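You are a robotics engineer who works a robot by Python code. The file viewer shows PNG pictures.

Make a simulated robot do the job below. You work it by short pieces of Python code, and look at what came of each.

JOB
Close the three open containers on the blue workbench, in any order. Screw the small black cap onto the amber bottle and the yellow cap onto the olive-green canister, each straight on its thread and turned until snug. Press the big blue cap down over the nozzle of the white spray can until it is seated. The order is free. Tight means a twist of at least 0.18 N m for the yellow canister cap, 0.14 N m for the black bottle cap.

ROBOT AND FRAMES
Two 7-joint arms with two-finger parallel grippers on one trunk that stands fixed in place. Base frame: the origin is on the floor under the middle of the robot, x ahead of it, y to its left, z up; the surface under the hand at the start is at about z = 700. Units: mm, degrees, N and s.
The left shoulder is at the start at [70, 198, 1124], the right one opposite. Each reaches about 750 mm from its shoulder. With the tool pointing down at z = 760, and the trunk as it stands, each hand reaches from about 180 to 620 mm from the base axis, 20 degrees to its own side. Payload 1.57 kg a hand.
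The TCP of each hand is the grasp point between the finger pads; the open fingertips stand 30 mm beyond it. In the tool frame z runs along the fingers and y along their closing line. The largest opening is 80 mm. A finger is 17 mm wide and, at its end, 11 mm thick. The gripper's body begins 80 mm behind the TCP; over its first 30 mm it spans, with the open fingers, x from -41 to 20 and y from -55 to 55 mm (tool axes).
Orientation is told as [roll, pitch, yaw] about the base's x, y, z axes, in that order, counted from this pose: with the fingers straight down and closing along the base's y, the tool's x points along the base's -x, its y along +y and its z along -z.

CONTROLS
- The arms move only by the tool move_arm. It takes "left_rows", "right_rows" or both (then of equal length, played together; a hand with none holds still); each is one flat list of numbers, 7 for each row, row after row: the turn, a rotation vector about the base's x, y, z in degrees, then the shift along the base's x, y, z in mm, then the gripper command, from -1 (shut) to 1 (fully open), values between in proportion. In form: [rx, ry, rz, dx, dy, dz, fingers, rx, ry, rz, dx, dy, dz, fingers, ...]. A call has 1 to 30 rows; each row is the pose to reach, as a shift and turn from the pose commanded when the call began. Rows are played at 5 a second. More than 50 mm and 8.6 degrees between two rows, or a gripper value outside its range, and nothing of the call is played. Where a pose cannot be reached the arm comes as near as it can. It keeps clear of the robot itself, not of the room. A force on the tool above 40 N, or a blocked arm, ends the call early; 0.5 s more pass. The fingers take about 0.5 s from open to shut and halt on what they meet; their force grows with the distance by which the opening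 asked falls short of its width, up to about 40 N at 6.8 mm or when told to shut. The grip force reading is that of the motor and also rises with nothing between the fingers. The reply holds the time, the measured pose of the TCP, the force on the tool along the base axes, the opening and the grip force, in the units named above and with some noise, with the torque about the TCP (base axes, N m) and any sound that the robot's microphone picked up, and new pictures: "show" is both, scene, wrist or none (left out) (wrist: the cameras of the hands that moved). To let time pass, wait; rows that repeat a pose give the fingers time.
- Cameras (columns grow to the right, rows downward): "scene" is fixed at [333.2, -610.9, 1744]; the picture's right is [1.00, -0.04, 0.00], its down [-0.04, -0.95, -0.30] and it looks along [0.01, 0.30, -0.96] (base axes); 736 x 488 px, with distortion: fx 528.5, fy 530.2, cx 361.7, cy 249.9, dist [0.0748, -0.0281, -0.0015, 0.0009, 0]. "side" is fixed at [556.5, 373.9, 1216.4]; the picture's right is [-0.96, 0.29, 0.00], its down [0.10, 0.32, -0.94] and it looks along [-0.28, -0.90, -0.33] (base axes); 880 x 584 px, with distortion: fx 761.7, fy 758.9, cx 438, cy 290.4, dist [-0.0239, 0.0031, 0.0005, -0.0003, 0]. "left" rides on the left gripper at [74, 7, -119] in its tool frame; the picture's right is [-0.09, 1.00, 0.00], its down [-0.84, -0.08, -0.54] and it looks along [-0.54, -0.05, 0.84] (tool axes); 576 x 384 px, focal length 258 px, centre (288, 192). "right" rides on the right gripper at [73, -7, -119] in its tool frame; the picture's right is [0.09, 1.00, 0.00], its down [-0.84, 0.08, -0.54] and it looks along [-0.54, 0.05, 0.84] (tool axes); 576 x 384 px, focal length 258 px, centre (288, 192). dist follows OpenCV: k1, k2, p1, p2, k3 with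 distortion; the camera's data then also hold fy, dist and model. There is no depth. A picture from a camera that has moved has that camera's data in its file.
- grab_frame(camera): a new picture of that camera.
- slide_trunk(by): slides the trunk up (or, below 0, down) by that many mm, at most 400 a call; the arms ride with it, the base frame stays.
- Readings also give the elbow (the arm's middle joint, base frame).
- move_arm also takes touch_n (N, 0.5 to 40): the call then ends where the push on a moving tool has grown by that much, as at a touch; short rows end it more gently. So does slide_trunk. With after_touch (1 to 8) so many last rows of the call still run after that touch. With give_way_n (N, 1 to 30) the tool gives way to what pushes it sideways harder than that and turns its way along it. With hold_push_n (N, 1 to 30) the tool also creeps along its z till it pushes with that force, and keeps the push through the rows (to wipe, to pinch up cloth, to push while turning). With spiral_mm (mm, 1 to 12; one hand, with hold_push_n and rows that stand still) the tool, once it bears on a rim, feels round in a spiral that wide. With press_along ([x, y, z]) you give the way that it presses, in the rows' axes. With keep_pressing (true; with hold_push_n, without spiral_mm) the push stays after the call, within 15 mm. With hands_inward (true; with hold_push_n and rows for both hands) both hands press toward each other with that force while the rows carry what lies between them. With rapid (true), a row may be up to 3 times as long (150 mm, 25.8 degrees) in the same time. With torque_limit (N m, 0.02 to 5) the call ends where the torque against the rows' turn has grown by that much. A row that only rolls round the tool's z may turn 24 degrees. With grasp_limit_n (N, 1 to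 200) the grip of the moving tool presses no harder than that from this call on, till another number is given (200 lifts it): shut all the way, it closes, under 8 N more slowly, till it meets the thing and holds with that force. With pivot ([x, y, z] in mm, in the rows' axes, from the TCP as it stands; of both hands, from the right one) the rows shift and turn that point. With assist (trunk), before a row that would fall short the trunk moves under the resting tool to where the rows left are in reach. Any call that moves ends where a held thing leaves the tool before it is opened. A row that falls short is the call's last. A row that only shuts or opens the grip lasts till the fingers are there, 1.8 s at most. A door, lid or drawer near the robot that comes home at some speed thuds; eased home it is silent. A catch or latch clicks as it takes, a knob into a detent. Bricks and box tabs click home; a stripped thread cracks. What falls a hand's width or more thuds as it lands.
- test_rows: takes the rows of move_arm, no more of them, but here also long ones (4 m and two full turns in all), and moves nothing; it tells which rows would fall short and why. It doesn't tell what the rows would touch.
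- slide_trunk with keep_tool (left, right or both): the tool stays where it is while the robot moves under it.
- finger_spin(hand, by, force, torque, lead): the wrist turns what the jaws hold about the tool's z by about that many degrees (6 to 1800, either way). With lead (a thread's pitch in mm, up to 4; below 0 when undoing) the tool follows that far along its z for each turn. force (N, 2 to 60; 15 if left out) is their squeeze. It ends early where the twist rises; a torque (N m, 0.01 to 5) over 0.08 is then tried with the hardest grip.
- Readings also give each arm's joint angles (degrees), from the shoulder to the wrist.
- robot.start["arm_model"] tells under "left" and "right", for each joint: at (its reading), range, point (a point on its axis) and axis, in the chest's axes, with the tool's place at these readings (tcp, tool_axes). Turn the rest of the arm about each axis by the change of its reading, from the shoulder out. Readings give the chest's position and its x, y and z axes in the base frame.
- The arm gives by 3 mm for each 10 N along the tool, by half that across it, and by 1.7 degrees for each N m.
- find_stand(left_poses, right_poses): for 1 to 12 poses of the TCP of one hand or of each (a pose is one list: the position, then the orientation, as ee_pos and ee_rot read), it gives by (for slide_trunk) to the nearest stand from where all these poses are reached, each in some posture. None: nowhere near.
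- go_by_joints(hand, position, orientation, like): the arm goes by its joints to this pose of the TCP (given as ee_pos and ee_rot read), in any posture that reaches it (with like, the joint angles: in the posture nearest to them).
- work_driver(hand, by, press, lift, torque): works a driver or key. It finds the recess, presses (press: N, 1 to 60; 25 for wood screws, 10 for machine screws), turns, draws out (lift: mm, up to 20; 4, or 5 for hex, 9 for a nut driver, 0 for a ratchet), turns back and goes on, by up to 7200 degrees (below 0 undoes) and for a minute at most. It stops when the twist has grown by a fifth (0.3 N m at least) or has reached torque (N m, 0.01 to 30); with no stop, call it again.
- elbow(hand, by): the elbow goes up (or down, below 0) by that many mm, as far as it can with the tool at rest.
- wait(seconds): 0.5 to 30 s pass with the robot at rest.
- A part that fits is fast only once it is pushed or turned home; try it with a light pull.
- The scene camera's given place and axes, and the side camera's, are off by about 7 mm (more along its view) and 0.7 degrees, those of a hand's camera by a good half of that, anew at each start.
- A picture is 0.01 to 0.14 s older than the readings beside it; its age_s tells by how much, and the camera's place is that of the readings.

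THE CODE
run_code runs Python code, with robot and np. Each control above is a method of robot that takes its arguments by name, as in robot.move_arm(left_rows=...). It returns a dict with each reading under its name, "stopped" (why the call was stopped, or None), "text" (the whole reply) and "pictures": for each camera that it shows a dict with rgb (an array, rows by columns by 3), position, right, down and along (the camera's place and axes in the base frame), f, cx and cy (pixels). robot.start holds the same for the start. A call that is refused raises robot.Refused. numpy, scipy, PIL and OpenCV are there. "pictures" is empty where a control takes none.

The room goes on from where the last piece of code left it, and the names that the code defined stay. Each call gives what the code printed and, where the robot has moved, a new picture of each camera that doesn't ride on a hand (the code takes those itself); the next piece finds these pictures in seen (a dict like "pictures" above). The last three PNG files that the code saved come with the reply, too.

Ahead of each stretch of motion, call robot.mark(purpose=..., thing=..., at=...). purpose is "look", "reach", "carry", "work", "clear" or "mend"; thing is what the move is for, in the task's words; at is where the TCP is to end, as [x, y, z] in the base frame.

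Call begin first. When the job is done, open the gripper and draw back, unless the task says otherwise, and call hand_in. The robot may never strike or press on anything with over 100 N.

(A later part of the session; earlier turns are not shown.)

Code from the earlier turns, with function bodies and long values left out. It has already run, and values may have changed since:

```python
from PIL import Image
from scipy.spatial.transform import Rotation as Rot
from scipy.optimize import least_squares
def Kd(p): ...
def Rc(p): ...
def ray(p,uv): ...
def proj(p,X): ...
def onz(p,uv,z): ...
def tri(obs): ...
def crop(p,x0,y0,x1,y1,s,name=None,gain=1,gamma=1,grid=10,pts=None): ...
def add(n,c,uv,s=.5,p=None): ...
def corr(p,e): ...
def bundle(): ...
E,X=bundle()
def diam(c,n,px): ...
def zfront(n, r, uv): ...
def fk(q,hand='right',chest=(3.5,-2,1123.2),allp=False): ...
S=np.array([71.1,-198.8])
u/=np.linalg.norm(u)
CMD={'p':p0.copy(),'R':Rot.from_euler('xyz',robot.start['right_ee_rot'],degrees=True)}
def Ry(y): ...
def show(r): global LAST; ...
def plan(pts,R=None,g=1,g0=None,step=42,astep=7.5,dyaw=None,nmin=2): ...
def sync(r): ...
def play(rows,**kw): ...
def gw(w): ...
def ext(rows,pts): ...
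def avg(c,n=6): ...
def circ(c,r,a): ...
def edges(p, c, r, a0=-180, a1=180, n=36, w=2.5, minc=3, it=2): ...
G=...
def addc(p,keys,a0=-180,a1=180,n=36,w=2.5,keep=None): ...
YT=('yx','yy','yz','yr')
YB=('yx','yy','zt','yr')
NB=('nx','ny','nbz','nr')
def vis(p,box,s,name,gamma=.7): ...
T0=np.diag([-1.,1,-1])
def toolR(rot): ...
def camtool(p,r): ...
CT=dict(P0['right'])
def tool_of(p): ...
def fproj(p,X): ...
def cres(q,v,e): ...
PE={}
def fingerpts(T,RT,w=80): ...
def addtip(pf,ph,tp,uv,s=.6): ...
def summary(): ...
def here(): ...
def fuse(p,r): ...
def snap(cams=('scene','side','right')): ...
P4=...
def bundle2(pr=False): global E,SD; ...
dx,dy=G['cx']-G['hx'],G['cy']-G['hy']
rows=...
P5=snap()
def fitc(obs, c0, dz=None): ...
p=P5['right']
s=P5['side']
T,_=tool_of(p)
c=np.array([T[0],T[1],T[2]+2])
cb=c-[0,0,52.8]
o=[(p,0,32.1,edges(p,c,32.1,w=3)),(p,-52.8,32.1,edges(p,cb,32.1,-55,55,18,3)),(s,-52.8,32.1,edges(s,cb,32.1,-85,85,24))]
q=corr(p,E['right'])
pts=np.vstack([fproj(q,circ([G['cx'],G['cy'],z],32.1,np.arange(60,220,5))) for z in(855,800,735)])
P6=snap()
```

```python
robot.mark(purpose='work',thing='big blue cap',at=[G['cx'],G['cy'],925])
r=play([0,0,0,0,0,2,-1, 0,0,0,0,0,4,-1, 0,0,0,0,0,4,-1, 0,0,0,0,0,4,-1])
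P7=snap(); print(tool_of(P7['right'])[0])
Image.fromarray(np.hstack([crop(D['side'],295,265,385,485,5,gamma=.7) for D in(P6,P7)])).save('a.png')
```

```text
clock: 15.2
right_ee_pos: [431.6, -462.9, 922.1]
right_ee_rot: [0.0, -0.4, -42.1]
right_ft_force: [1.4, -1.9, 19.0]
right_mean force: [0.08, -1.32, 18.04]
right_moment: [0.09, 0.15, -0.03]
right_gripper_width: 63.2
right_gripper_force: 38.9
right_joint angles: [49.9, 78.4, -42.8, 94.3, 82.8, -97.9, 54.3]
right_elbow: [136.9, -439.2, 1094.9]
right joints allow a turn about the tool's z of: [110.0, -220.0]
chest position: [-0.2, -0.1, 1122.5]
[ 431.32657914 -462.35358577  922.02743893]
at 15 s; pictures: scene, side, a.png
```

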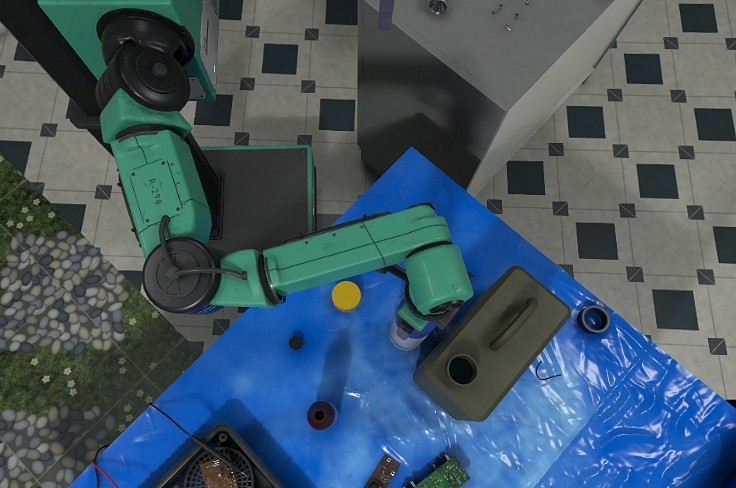

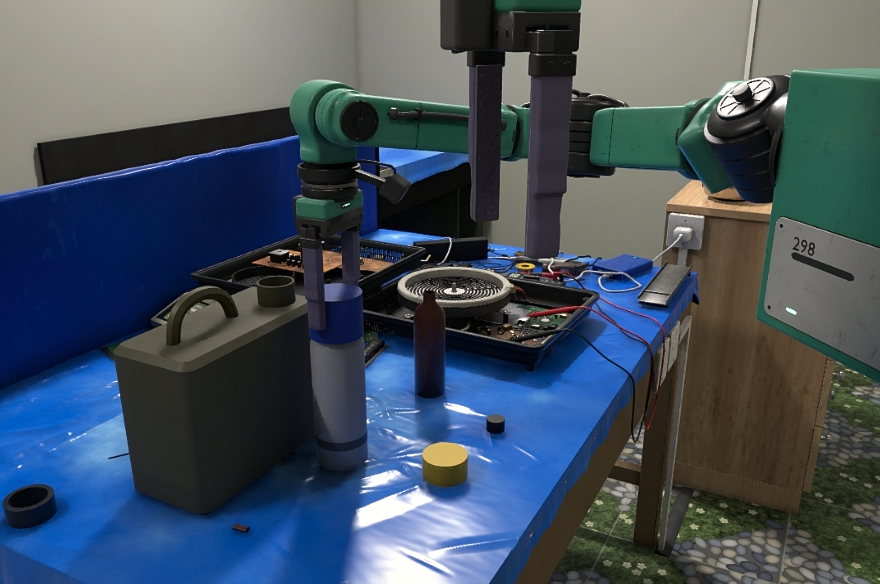

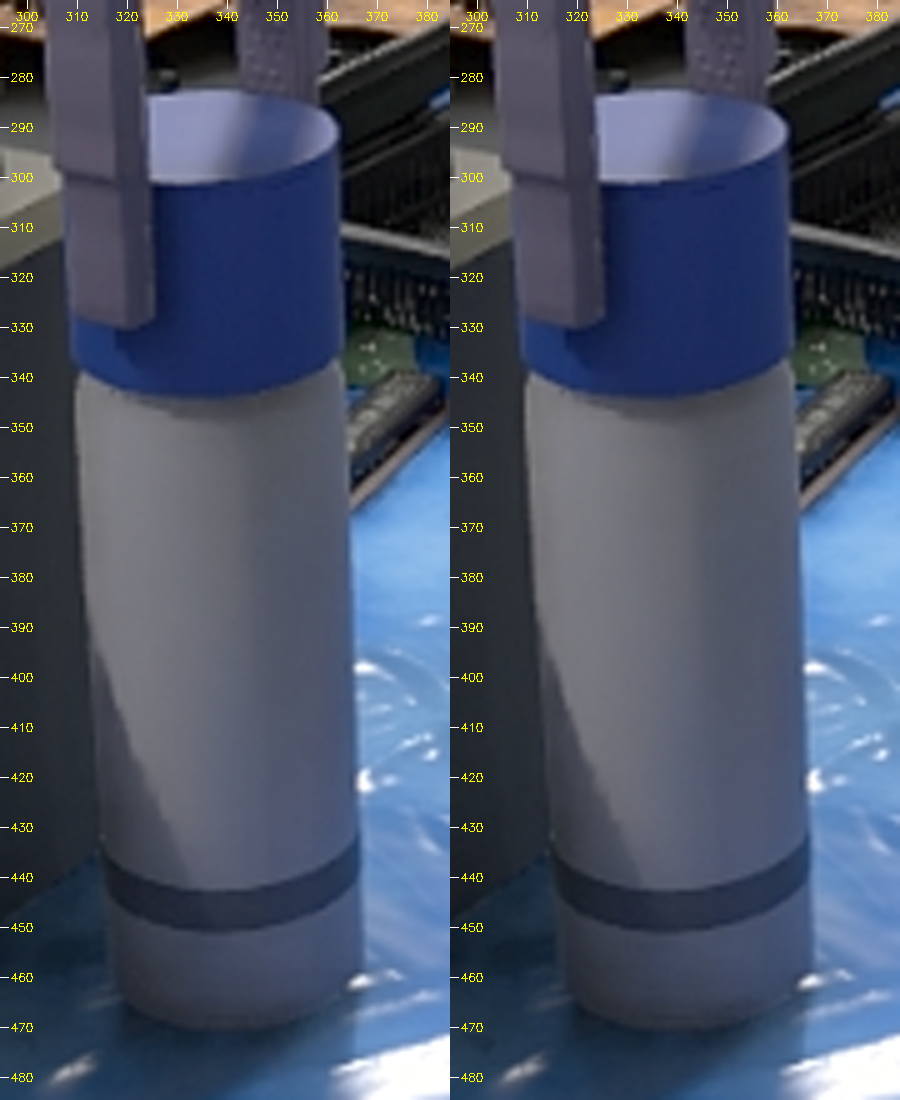

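```python
r=play([0,0,0,0,0,4,-1, 0,0,0,0,0,8,-1, 0,0,0,0,0,11,-1, 0,0,0,0,0,12,-1, 0,0,0,0,0,12,-1, 0,0,0,0,0,12,-1])
P7=snap(); print(tool_of(P7['right'])[0])
Image.fromarray(np.hstack([crop(D['side'],295,265,385,485,5,gamma=.7) for D in(P6,P7)])).save('a.png')
```

```text
clock: 16.5
right_ee_pos: [431.5, -462.4, 923.5]
right_ee_rot: [-0.1, -0.3, -41.9]
right_ft_force: [1.1, -0.9, -3.4]
right_mean force: [-0.32, -0.46, -3.27]
right_moment: [0.02, 0.01, -0.01]
right_gripper_width: 63.2
right_gripper_force: 38.6
right_joint angles: [50.2, 78.7, -42.5, 95.0, 83.2, -98.5, 54.6]
right_elbow: [134.7, -439.6, 1096.2]
right joints allow a turn about the tool's z of: [110.0, -220.0]
chest position: [3.1, -2.3, 1123.2]
[ 431.7887667  -461.87766341  923.27438133]
at 17 s; pictures: scene, side, a.png
```

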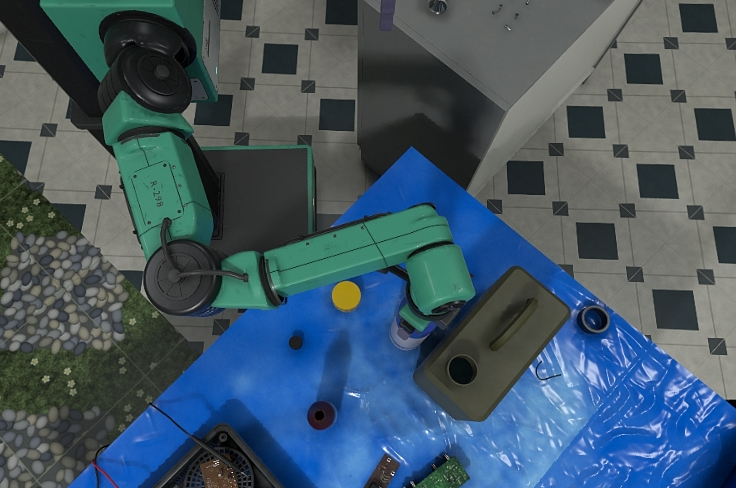

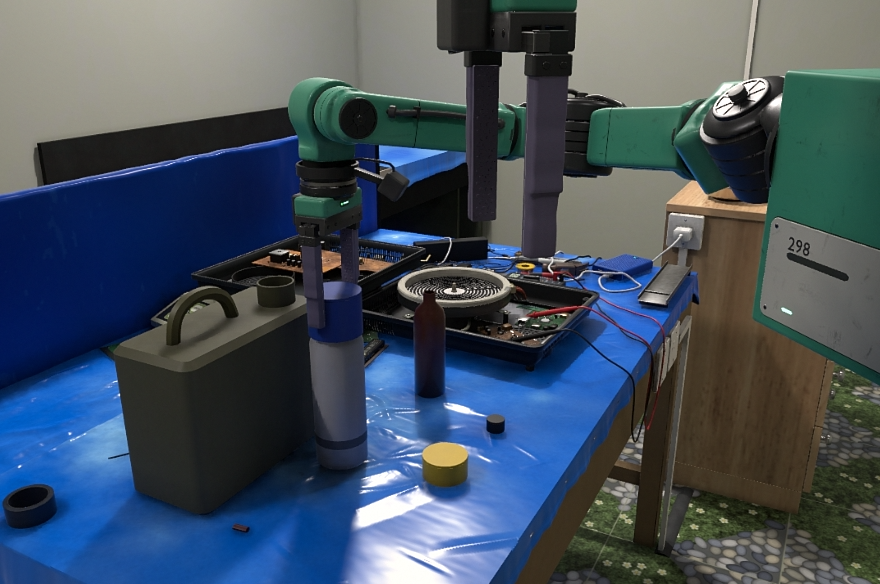

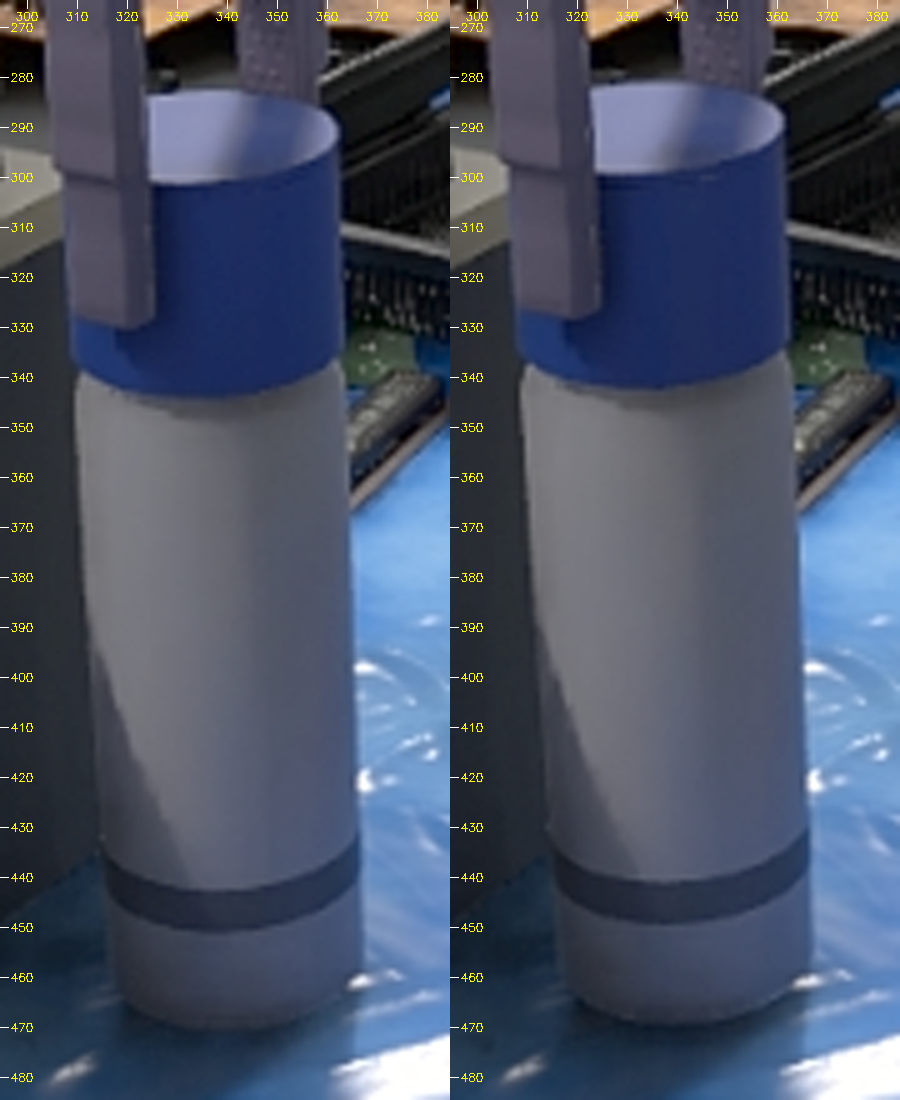

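```python
robot.mark(purpose='clear',thing='big blue cap',at=[G['cx'],G['cy'],970])
r=play([0,0,0,0,0,-2,-1, 0,0,0,0,0,-3.8,-1, 0,0,0,0,0,-3.8,1])
CMD['p']=here(); CMD['R']=Ry(-42)
if r['right_gripper_width']>76:
    tgt=[G['yx'],G['yy'],790]
    robot.mark(purpose='reach',thing='yellow cap',at=[G['yx'],G['yy'],735.6])
    rows=plan([[G['cx'],G['cy'],960],[405,-445,978],[345,-405,950],[G['yx']+2,G['yy'],860],tgt],Ry(45),1,step=36)
    print(np.array(rows).reshape(-1,7).round(0))
    r=play(rows)
    P8=snap(); p=P8['right']; print(tool_of(p)[0])
    addc(p,YT,n=48,w=4);addc(p,YB,-50,50,14,w=3); bundle2(); summary()
    vis(p,(0,0,576,384),2,'a.png')
    for d in (548,552,555,560):
        print(d,robot.test_rows(right_rows=ext([],[([G['yx'],G['yy'],980],0),([*(S+u*d),960],85),([*(S+u*d),925],85)]))['text'])
```

```text
clock: 17.5
right_ee_pos: [432.9, -462.8, 921.8]
right_ee_rot: [-0.1, -0.2, -41.9]
right_ft_force: [-0.7, -0.3, -0.9]
right_moment: [0.0, -0.01, 0.0]
right_gripper_width: 80.0
right_gripper_force: 0.0
right_joint angles: [49.8, 78.7, -42.6, 94.8, 83.1, -98.1, 54.5]
right_elbow: [132.1, -438.6, 1096.8]
right joints allow a turn about the tool's z of: [110.0, -220.0]
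chest position: [2.8, -2.1, 1123.3]
[[   0.    0.    2.   -0.    0.    7.    1.]
 [   0.    0.    7.   -0.    0.   27.    1.]
 [   0.    0.   15.  -10.    6.   50.    1.]
 [   0.    0.   22.  -32.   20.   56.    1.]
 [   0.    0.   29.  -54.   35.   51.    1.]
 [   0.    0.   37.  -75.   49.   40.    1.]
 [   0.    0.   44.  -92.   60.   22.    1.]
 [   0.    0.   52. -102.   67.   -2.    1.]
 [   0.    0.   59. -108.   72.  -28.    1.]
 [   0.    0.   66. -112.   74.  -55.    1.]
 [   0.    0.   74. -113.   74.  -82.    1.]
 [   0.    0.   81. -114.   74. -110.    1.]
 [   0.    0.   86. -114.   74. -126.    1.]
 [   0.    0.   87. -114.   74. -131.    1.]]
clock: 20.8
right_ee_pos: [316.5, -388.9, 789.7]
right_ee_rot: [0.0, -0.1, 44.8]
right_ft_force: [0.2, 0.2, -0.4]
right_moment: [0.01, 0.0, 0.0]
right_gripper_width: 80.0
right_gripper_force: 0.1
right_joint angles: [33.7, 101.8, -65.8, 128.7, 77.2, -59.2, -12.1]
right_elbow: [67.1, -446.9, 1153.1]
right joints allow a turn about the tool's z of: [180.0, -160.0]
chest position: [2.4, -0.8, 1123.8]
[ 316.29939004 -388.45811702  789.19953544]
cost 71.3
{'scene': [-0.36, 0.67, 20.56, 0.08, -0.35, 0.34], 'side': [-3.75, -3.98, -8.12, 0.05, -0.0, -0.08], 'left': [1.5, 0.2, -3.03, -0.07, -0.31, 0.15], 'right': [-0.79, -2.3, 6.65, 0.19, 0.22, 0.3]}
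zt=699.3  bx=495.0  by=-240.1  bz=751.9  br=32.1  yx=318.0  yy=-388.3  yz=727.7  yr=27.9  kx=219.5  ky=-472.8  kz=715.6  kr=12.5  cx=431.4  cy=-462.2  crz=871.1  crr=28.0  cnz=893.1  cnr=5.8  cr=32.2  cs1=728.0  cs2=740.0  nx=491.5  ny=-547.9  nz=915.5  nr=22.6  nri=20.6  nbz=888.4  ox=273.2  oy=-604.8  oz=858.7  ori=7.0  fw=8.0  fz=29.0  rx=563.3  ry=-349.5  rz=702.2  hx=430.9  hy=-461.4  hz=958.1  hb=904.8
548 every row is in reach
552 right hand would fall short: row 2 (row 2: the arm is stretched; short by 6.0 mm and 2.0 degrees; no clear posture reaches the last pose from here; it does with the tool turned by [-1.0, -15.0, 0.0] degrees about the base axes; with assist the robot looks for a place from which the rows are in reach)
555 right hand would fall short: row 2, 3 (row 2: the arm is stretched; short by 8.0 mm and 2.0 degrees; no clear posture reaches the last pose from here; it does with the tool turned by [-12.0, -10.0, 0.0] degrees about the base axes; with assist the robot looks for a place from which the rows are in reach)
560 right hand would fall short: row 2, 3 (row 2: the arm is stretched; short by 14.0 mm and 5.0 degrees; no clear posture reaches the last pose from here; it does with the tool turned by [-12.0, -10.0, 0.0] degrees about the base axes; with assist the robot looks for a place from which the rows are in reach)
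at 21 s; pictures: scene, side, a.png
```

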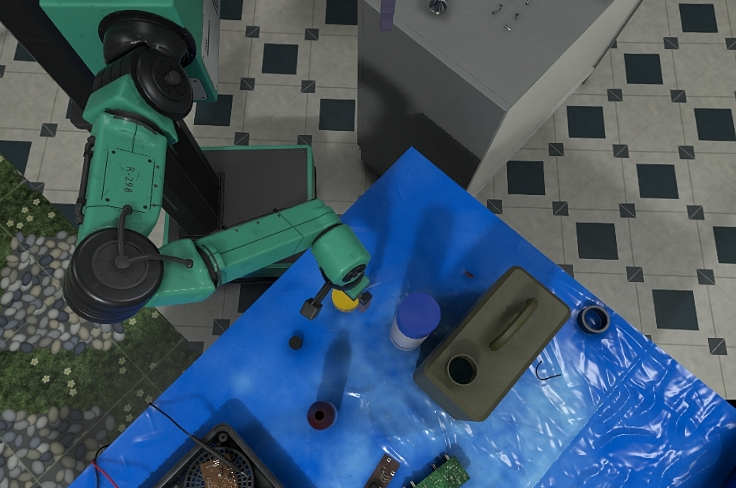

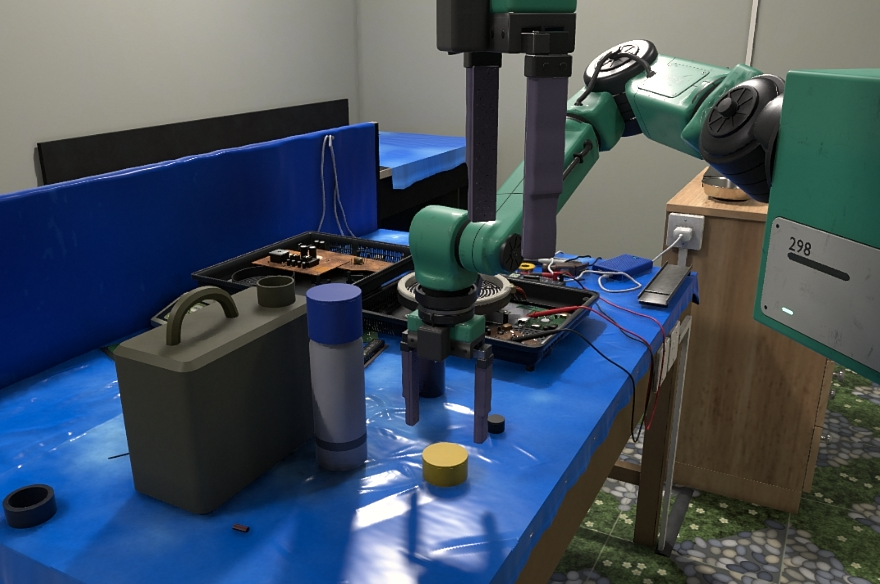

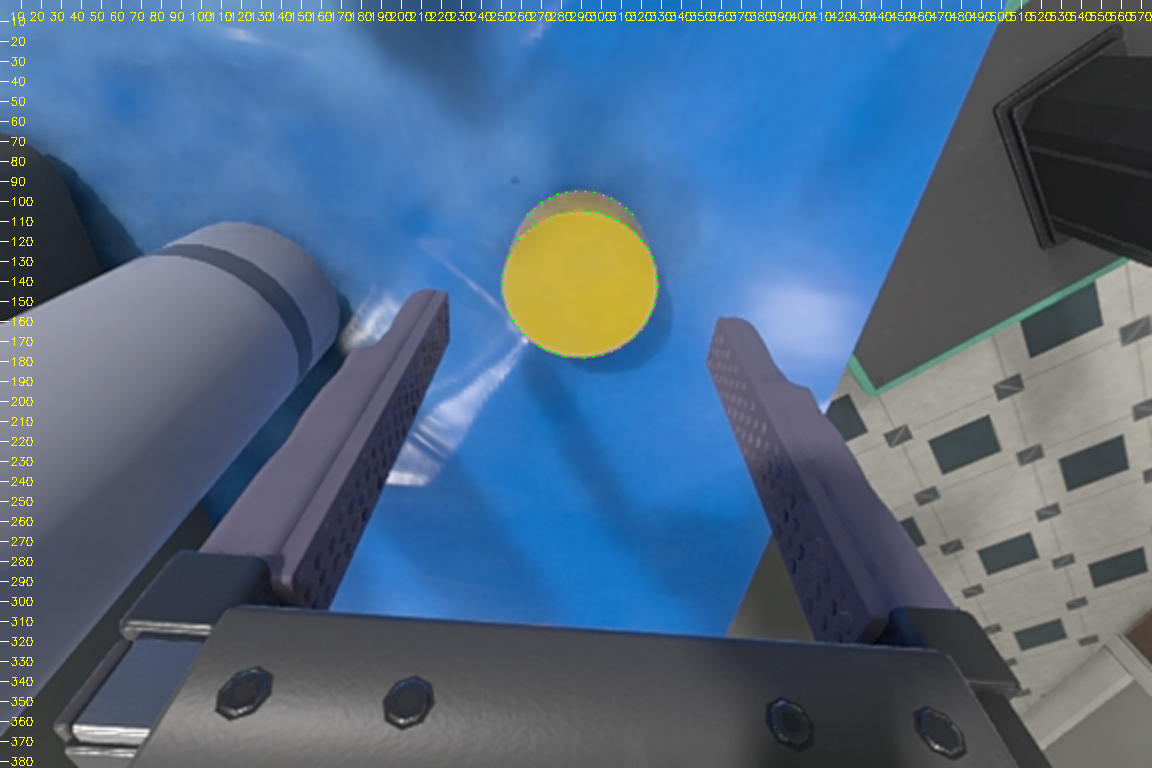

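```python
def tool_fit(p): return tool_of(corr(p,PE.get(id(p),np.zeros(6))))
CMD['p']=tool_fit(P8['right'])[0]; print(CMD['p'])
tgt=[G['yx'],G['yy'],735.8]
rows=plan([[tgt[0],tgt[1],765],tgt],None,gw(72),g0=1,step=18)
rows+=rows[-7:-1]+[-1.]
r=play(rows)
P9=snap(); p=P9['right']; T,RT=tool_of(p); print(T)
def incam(p,ztop,h,r,keep=None,w=3):
    # held cap in the tool frame (mirrored so that z is up)
    q=dict(p); q['position']=T0@CT['position']; q['right'],q['down'],q['along']=Rc(CT)@T0
    c=np.array([0,0,ztop]); e1=edges(q,c,r,n=48,w=w); e2=edges(q,c-[0,0,h],r,-45,45,14,w)
    if keep is not None: e1=e1[keep(e1)]
    return fitc([(q,0,r,e1)],c),fitc([(q,0,r,e1),(q,-h,r,e2)],c),np.vstack([e1,e2])
a,b,e=incam(p,-8,28.4,27.9); print(a,b); crop(p,180,70,400,260,5,'a.png',gamma=.7,pts=e)
u=np.array([G['nx'],G['ny']])-S; print(np.linalg.norm(u)); u/=np.linalg.norm(u)
def tilt(a): return Rot.from_rotvec(np.array([u[1],-u[0],0])*a,degrees=True)
print(tilt(1.3).apply([0,0,1]))
for yw in (110,125,140):
    rows=plan([[G['yx'],G['yy'],800],[335,-405,930],[410,-475,982],[470,-527,980],[G['nx']-1,G['ny']+1,962]],tilt(1.3)*Ry(yw),-1,step=36)
    print(yw,len(rows)//7,robot.test_rows(right_rows=rows+rows[-7:-2]+[rows[-2]-40,-1])['text'])
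```

```text
[ 316.56298745 -388.44754014  789.37285045]
clock: 23.2
right_ee_pos: [319.5, -386.8, 737.0]
right_ee_rot: [0.1, -0.3, 44.9]
right_ft_force: [0.1, -0.2, 0.1]
right_moment: [-0.04, -0.01, 0.0]
right_gripper_width: 54.7
right_gripper_force: 39.6
right_joint angles: [29.2, 94.0, -69.2, 121.6, 69.6, -54.4, -10.1]
right_elbow: [82.4, -448.5, 1117.4]
right joints allow a turn about the tool's z of: [180.0, -160.0]
chest position: [2.3, -0.8, 1123.8]
[ 319.01475096 -387.30312341  736.55049403]
(array([-0.06, -0.2 , -9.15]), np.float64(0.22)) (array([-0.23, -0.22, -8.96]), np.float64(0.25))
546.4991834623919
[-0.01745444  0.01449337  0.99974261]
110 15 every row is in reach
125 15 every row is in reach
140 15 every row is in reach
at 23 s; pictures: scene, side, a.png
```

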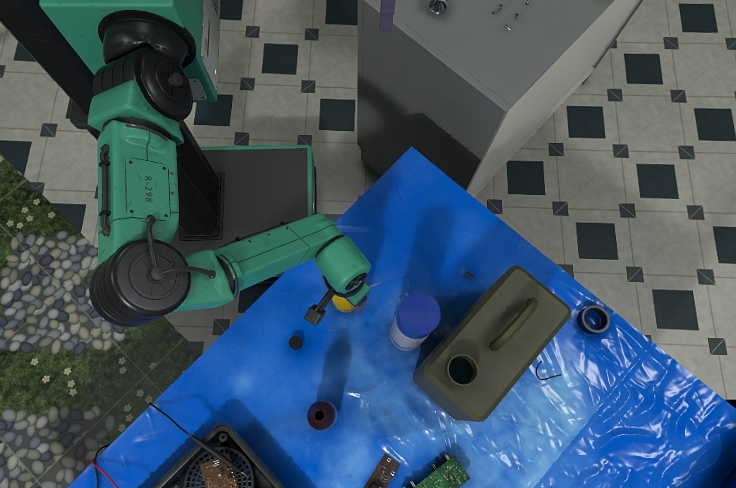

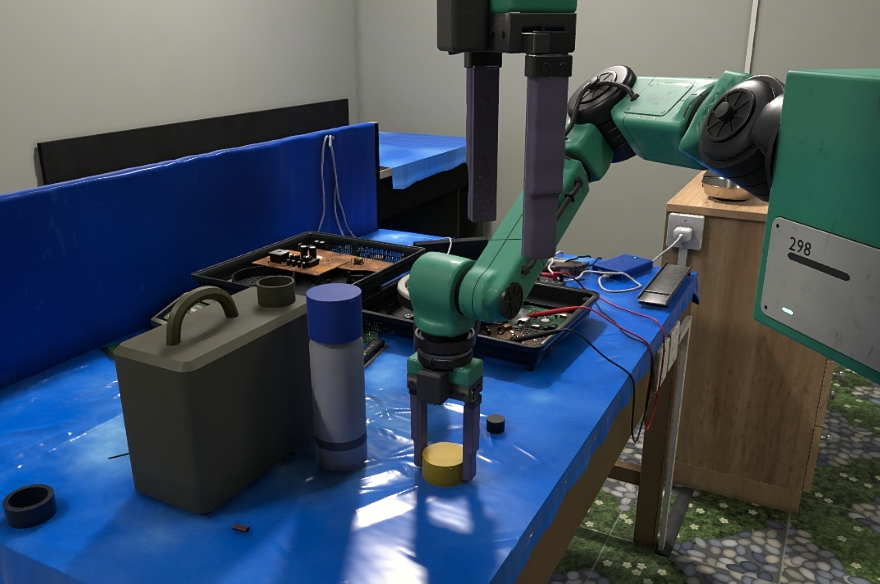

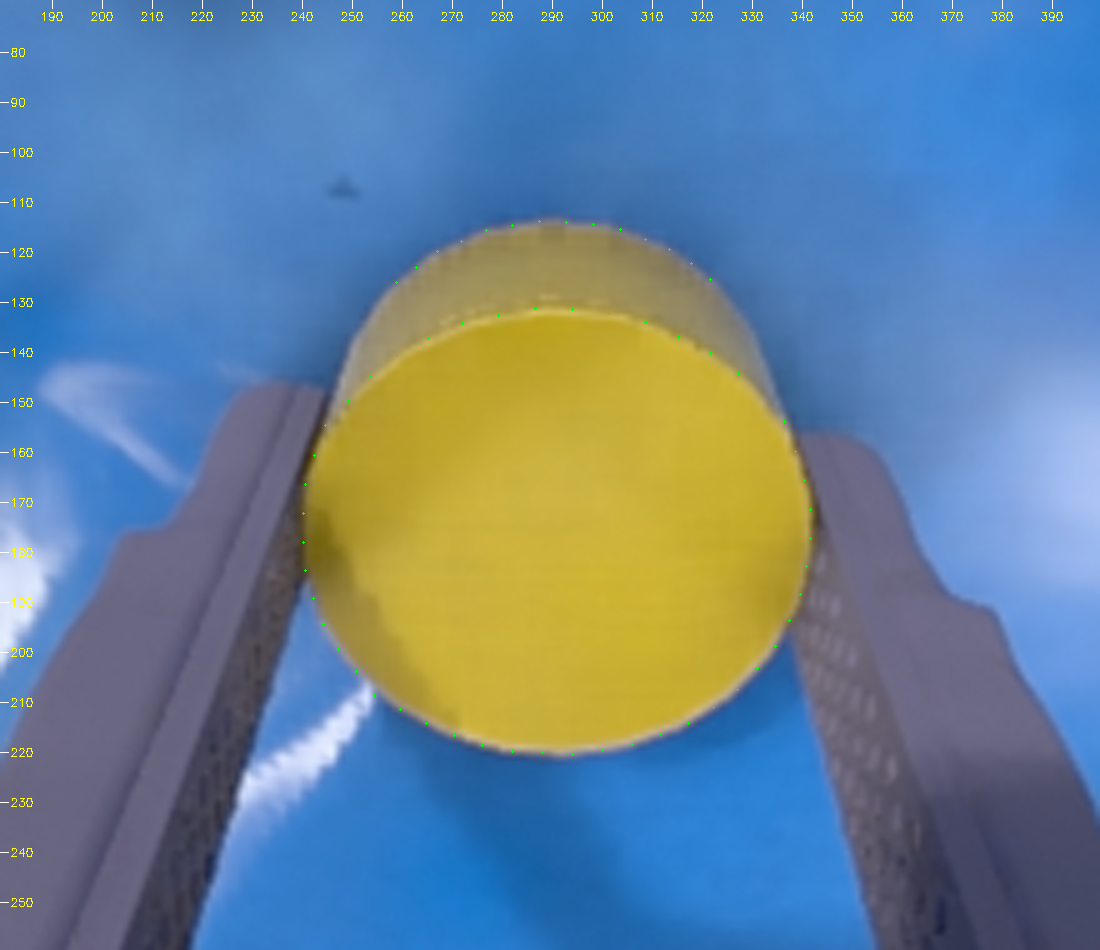

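```python
q=corr(P4['right'],E['right'])
for uv in [(312,256.5),(321,253.5)]:
    h=onz(q,uv,G['nbz']); print('handle foot',h,np.hypot(h[0]-G['nx'],h[1]-G['ny']))
CMD['p']=(T+CMD['p'])/2
robot.mark(purpose='carry',thing='yellow cap',at=[G['nx'],G['ny'],935])
rows=plan([[G['yx'],G['yy'],800],[325,-397,900],[355,-425,975],[420,-485,990],[472,-529,982],[G['nx']-.7,G['ny']+.6,963]],tilt(1.3)*Ry(135),-1,step=36)
r=play(rows)
P10=snap(); p=P10['right']; T,RT=tool_of(p); print(T,RT[:,2])
crop(p,140,20,440,260,4,'a.png',gamma=.7,grid=20); crop(P10['side'],200,200,360,330,7,'b.png',gamma=.7);
```

```text
handle foot [ 542.58383734 -516.23619976  888.44663427] 60.07149915477459
handle foot [ 544.25906951 -506.72658228  888.44663427] 66.89865531647496
clock: 26.8
right_ee_pos: [492.3, -548.7, 963.7]
right_ee_rot: [-0.2, 0.6, 134.8]
right_ft_force: [0.0, 0.0, -0.4]
right_moment: [0.0, 0.01, 0.02]
right_gripper_width: 54.7
right_gripper_force: 39.9
right_joint angles: [83.9, 48.1, -51.5, 32.6, 58.3, -103.0, -155.7]
right_elbow: [253.0, -369.6, 1120.0]
right joints allow a turn about the tool's z of: [330.0, -20.0]
chest position: [1.8, -1.6, 1123.4]
[ 491.94849955 -548.81897727  963.21400869] [ 0.01180759 -0.00690818 -0.99990642]
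at 27 s; pictures: scene, side, a.png, b.png
```

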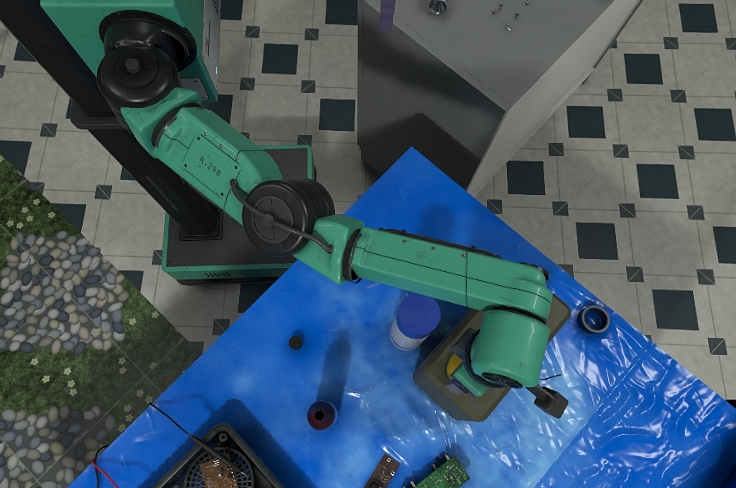

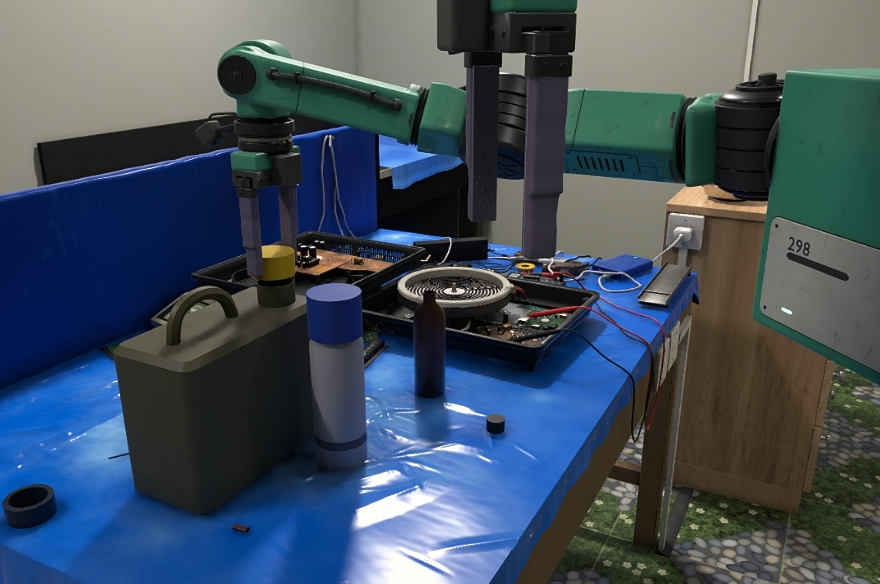

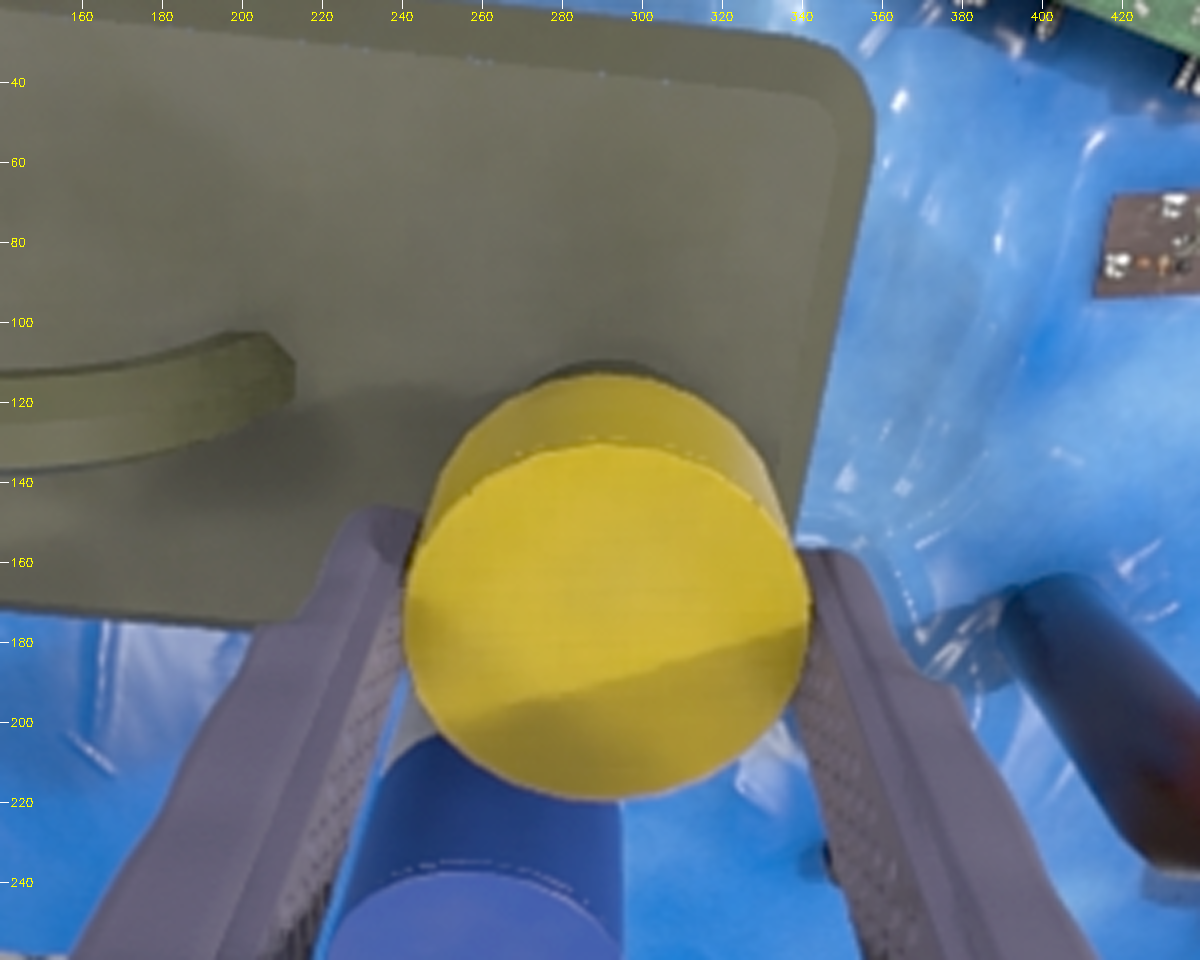

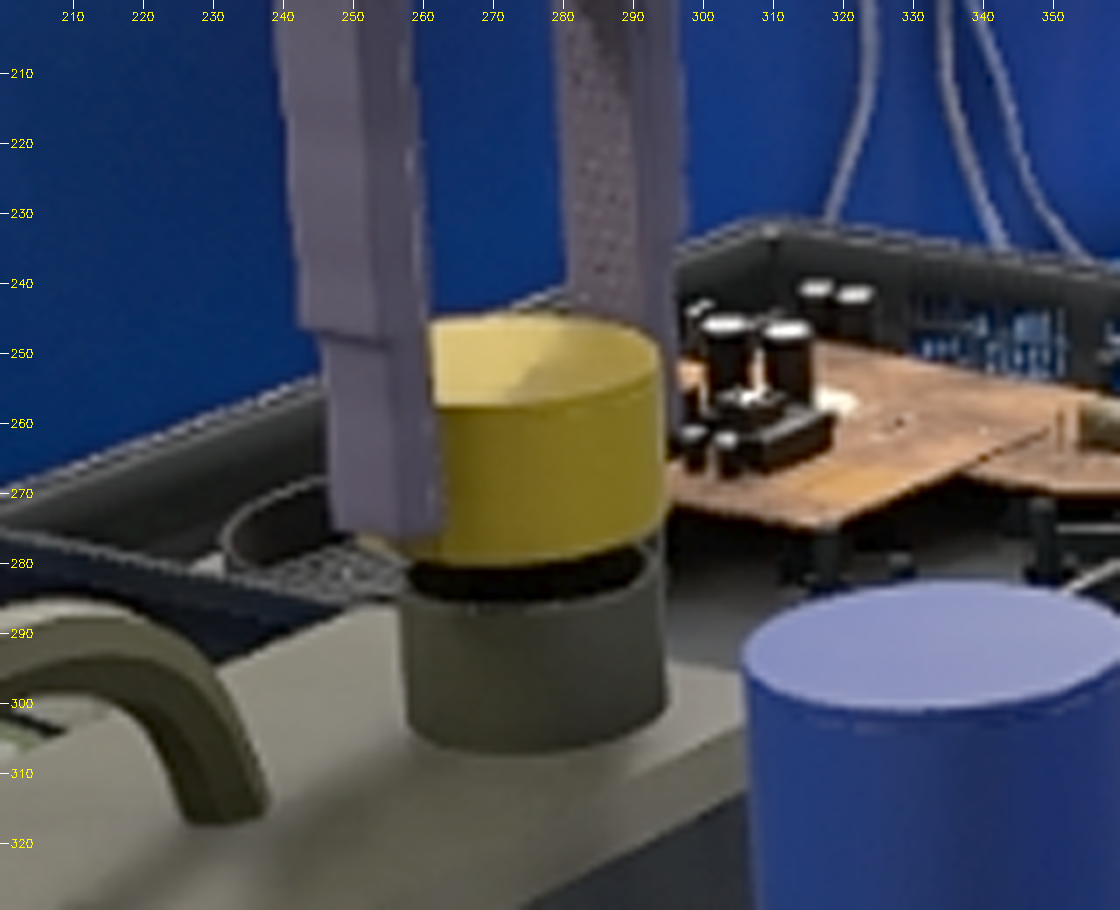

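```python
s=P10['side']; sc=P10['scene']
ct=T+RT@[0,0,9]; cb=T+RT@[0,0,37.3]; print(ct,cb)
G.update(ax=cb[0],ay=cb[1],ab=cb[2],atx=ct[0],aty=ct[1],az=ct[2])
AB=('ax','ay','ab','yr');AT=('atx','aty','az','yr')
addc(p,AT,n=48,w=3);addc(p,AB,-50,50,16,w=3);addc(p,NB,-25,25,8,w=2)
addc(s,AT,keep=lambda e:e[:,0]>263);addc(s,AB,-85,85,24,keep=lambda e:e[:,1]>274);addc(sc,AB,-60,30,16,w=2)
bundle2(); summary(); print(tool_fit(p)[0])
vis(p,(200,80,380,240),6,'a.png');vis(s,(220,220,330,320),8,'b.png');vis(sc,(425,330,505,410),10,'c.png');
```

```text
[ 492.05476782 -548.88115092  954.21485087] [ 492.38892252 -549.07665251  925.91749905]
cost 86.3
{'scene': [-0.6, 1.04, 20.91, 0.05, -0.35, 0.28], 'side': [-4.65, -4.14, -7.6, 0.06, -0.07, -0.06], 'left': [1.4, 0.12, -2.91, -0.07, -0.29, 0.13], 'right': [-0.84, -2.42, 6.51, 0.21, 0.22, 0.25]}
zt=699.4  bx=494.8  by=-240.2  bz=752.1  br=32.1  yx=317.7  yy=-388.2  yz=727.9  yr=27.8  kx=219.2  ky=-472.5  kz=715.8  kr=12.5  cx=431.1  cy=-462.2  crz=871.1  crr=28.0  cnz=893.0  cnr=5.8  cr=32.2  cs1=728.0  cs2=740.0  nx=491.2  ny=-548.0  nz=915.4  nr=23.0  nri=20.6  nbz=888.5  ox=272.8  oy=-604.6  oz=858.7  ori=7.0  fw=8.1  fz=29.1  rx=563.0  ry=-349.5  rz=702.3  hx=430.6  hy=-461.4  hz=958.1  hb=904.8  ax=493.4  ay=-549.4  ab=925.4  atx=492.9  aty=-549.2  az=954.6
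[ 492.29838788 -548.820424    963.45109889]
at 27 s; pictures: a.png, b.png, c.png
```

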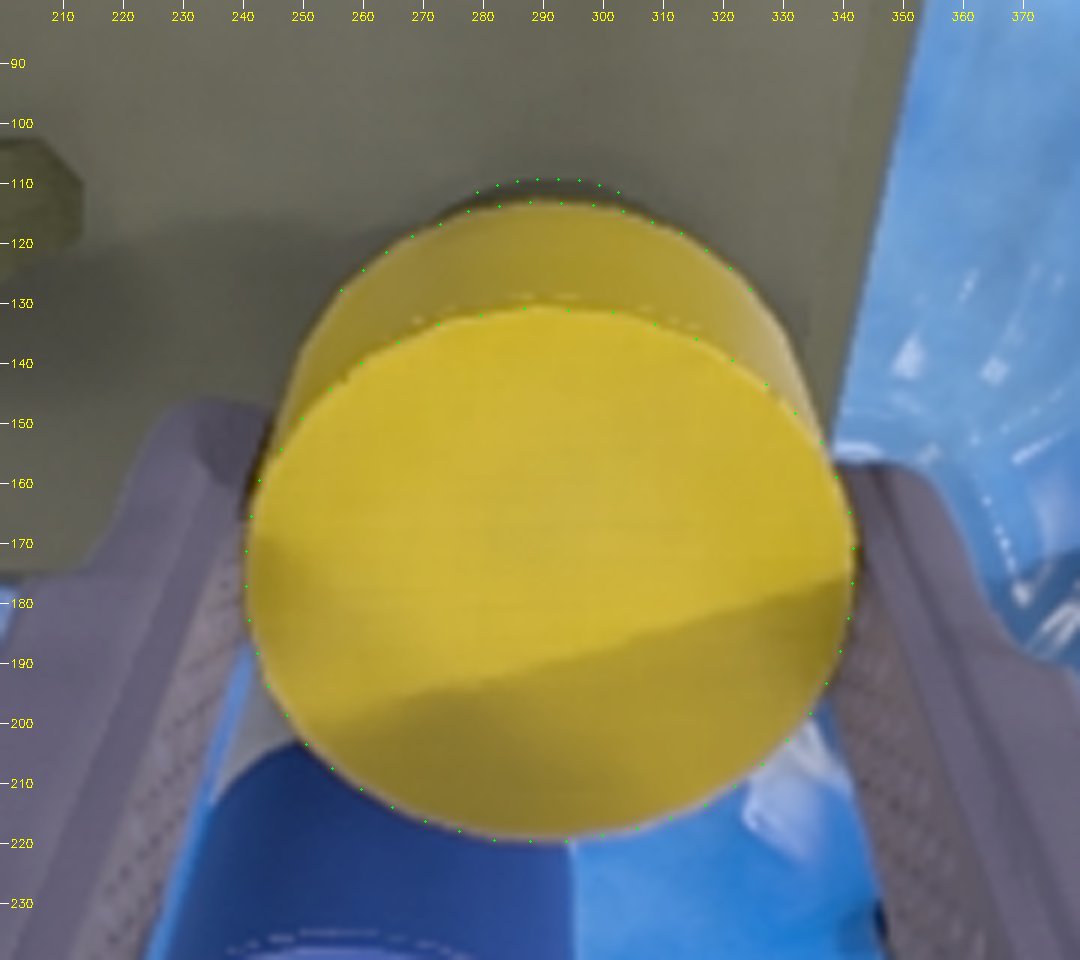

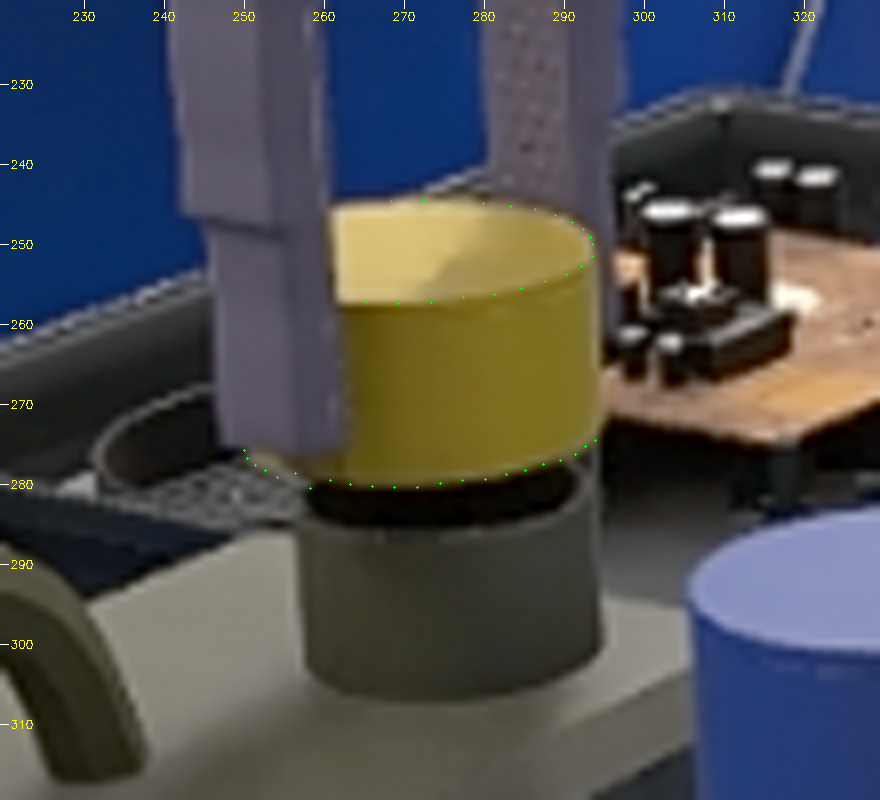

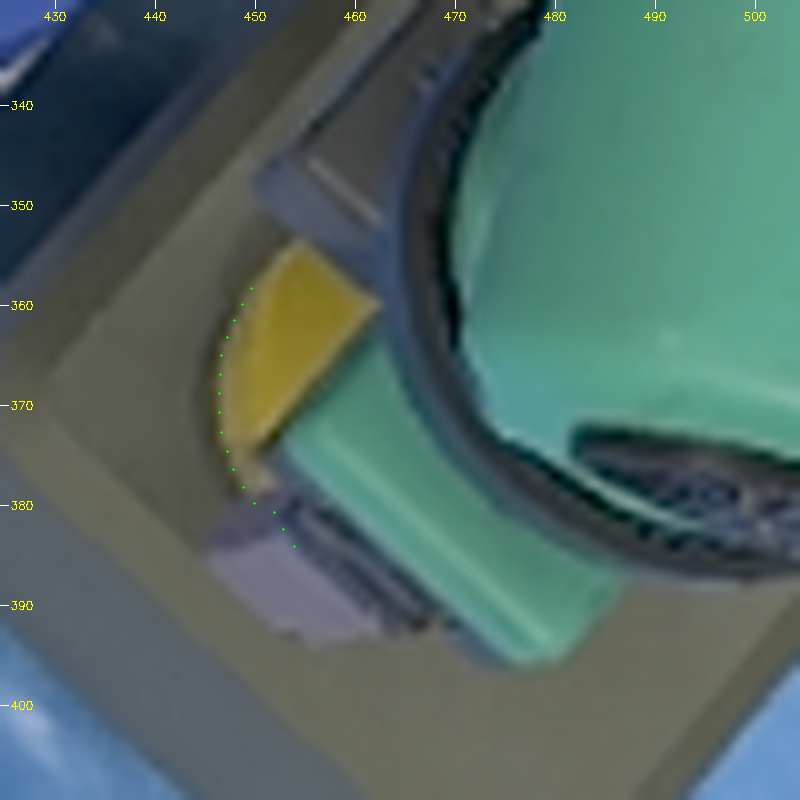

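```python
rv=tilt(-.6).as_rotvec(degrees=True); dx,dy=-1.8,1.15
rows=[]
for z in [2,5,8,10,12,14,16,18,20,22,24,26,28,30,32,34,36,38,40]: rows+=[*rv,dx,dy,-z,-1]
r=play([float(x) for x in rows],touch_n=4)
P11=snap(); p=P11['right']; T,RT=tool_of(p); print(T,RT[:,2])
crop(p,140,20,440,260,4,'a.png',gamma=.7,grid=20); crop(P11['side'],220,220,330,330,8,'b.png',gamma=.7);
```

```text
clock: 28.6
right_ee_pos: [491.8, -548.0, 953.4]
right_ee_rot: [0.1, 0.3, 134.8]
right_ft_force: [0.8, 1.1, 0.5]
right_moment: [0.0, -0.02, 0.02]
right_gripper_width: 54.7
right_gripper_force: 39.9
right_joint angles: [81.2, 49.1, -50.1, 35.1, 58.5, -102.9, -154.5]
right_elbow: [252.0, -372.7, 1115.2]
right joints allow a turn about the tool's z of: [330.0, -20.0]
chest position: [1.8, -1.6, 1123.3]
stopped in row 7 (right hand): the force on the tool changed by as much as was asked; the commanded pose now lies on the row's line, as far along as the tool got
[ 490.63067845 -546.89822715  953.54632857] [ 0.00281761 -0.00607443 -0.99997758]
at 29 s; pictures: scene, side, a.png, b.png
```

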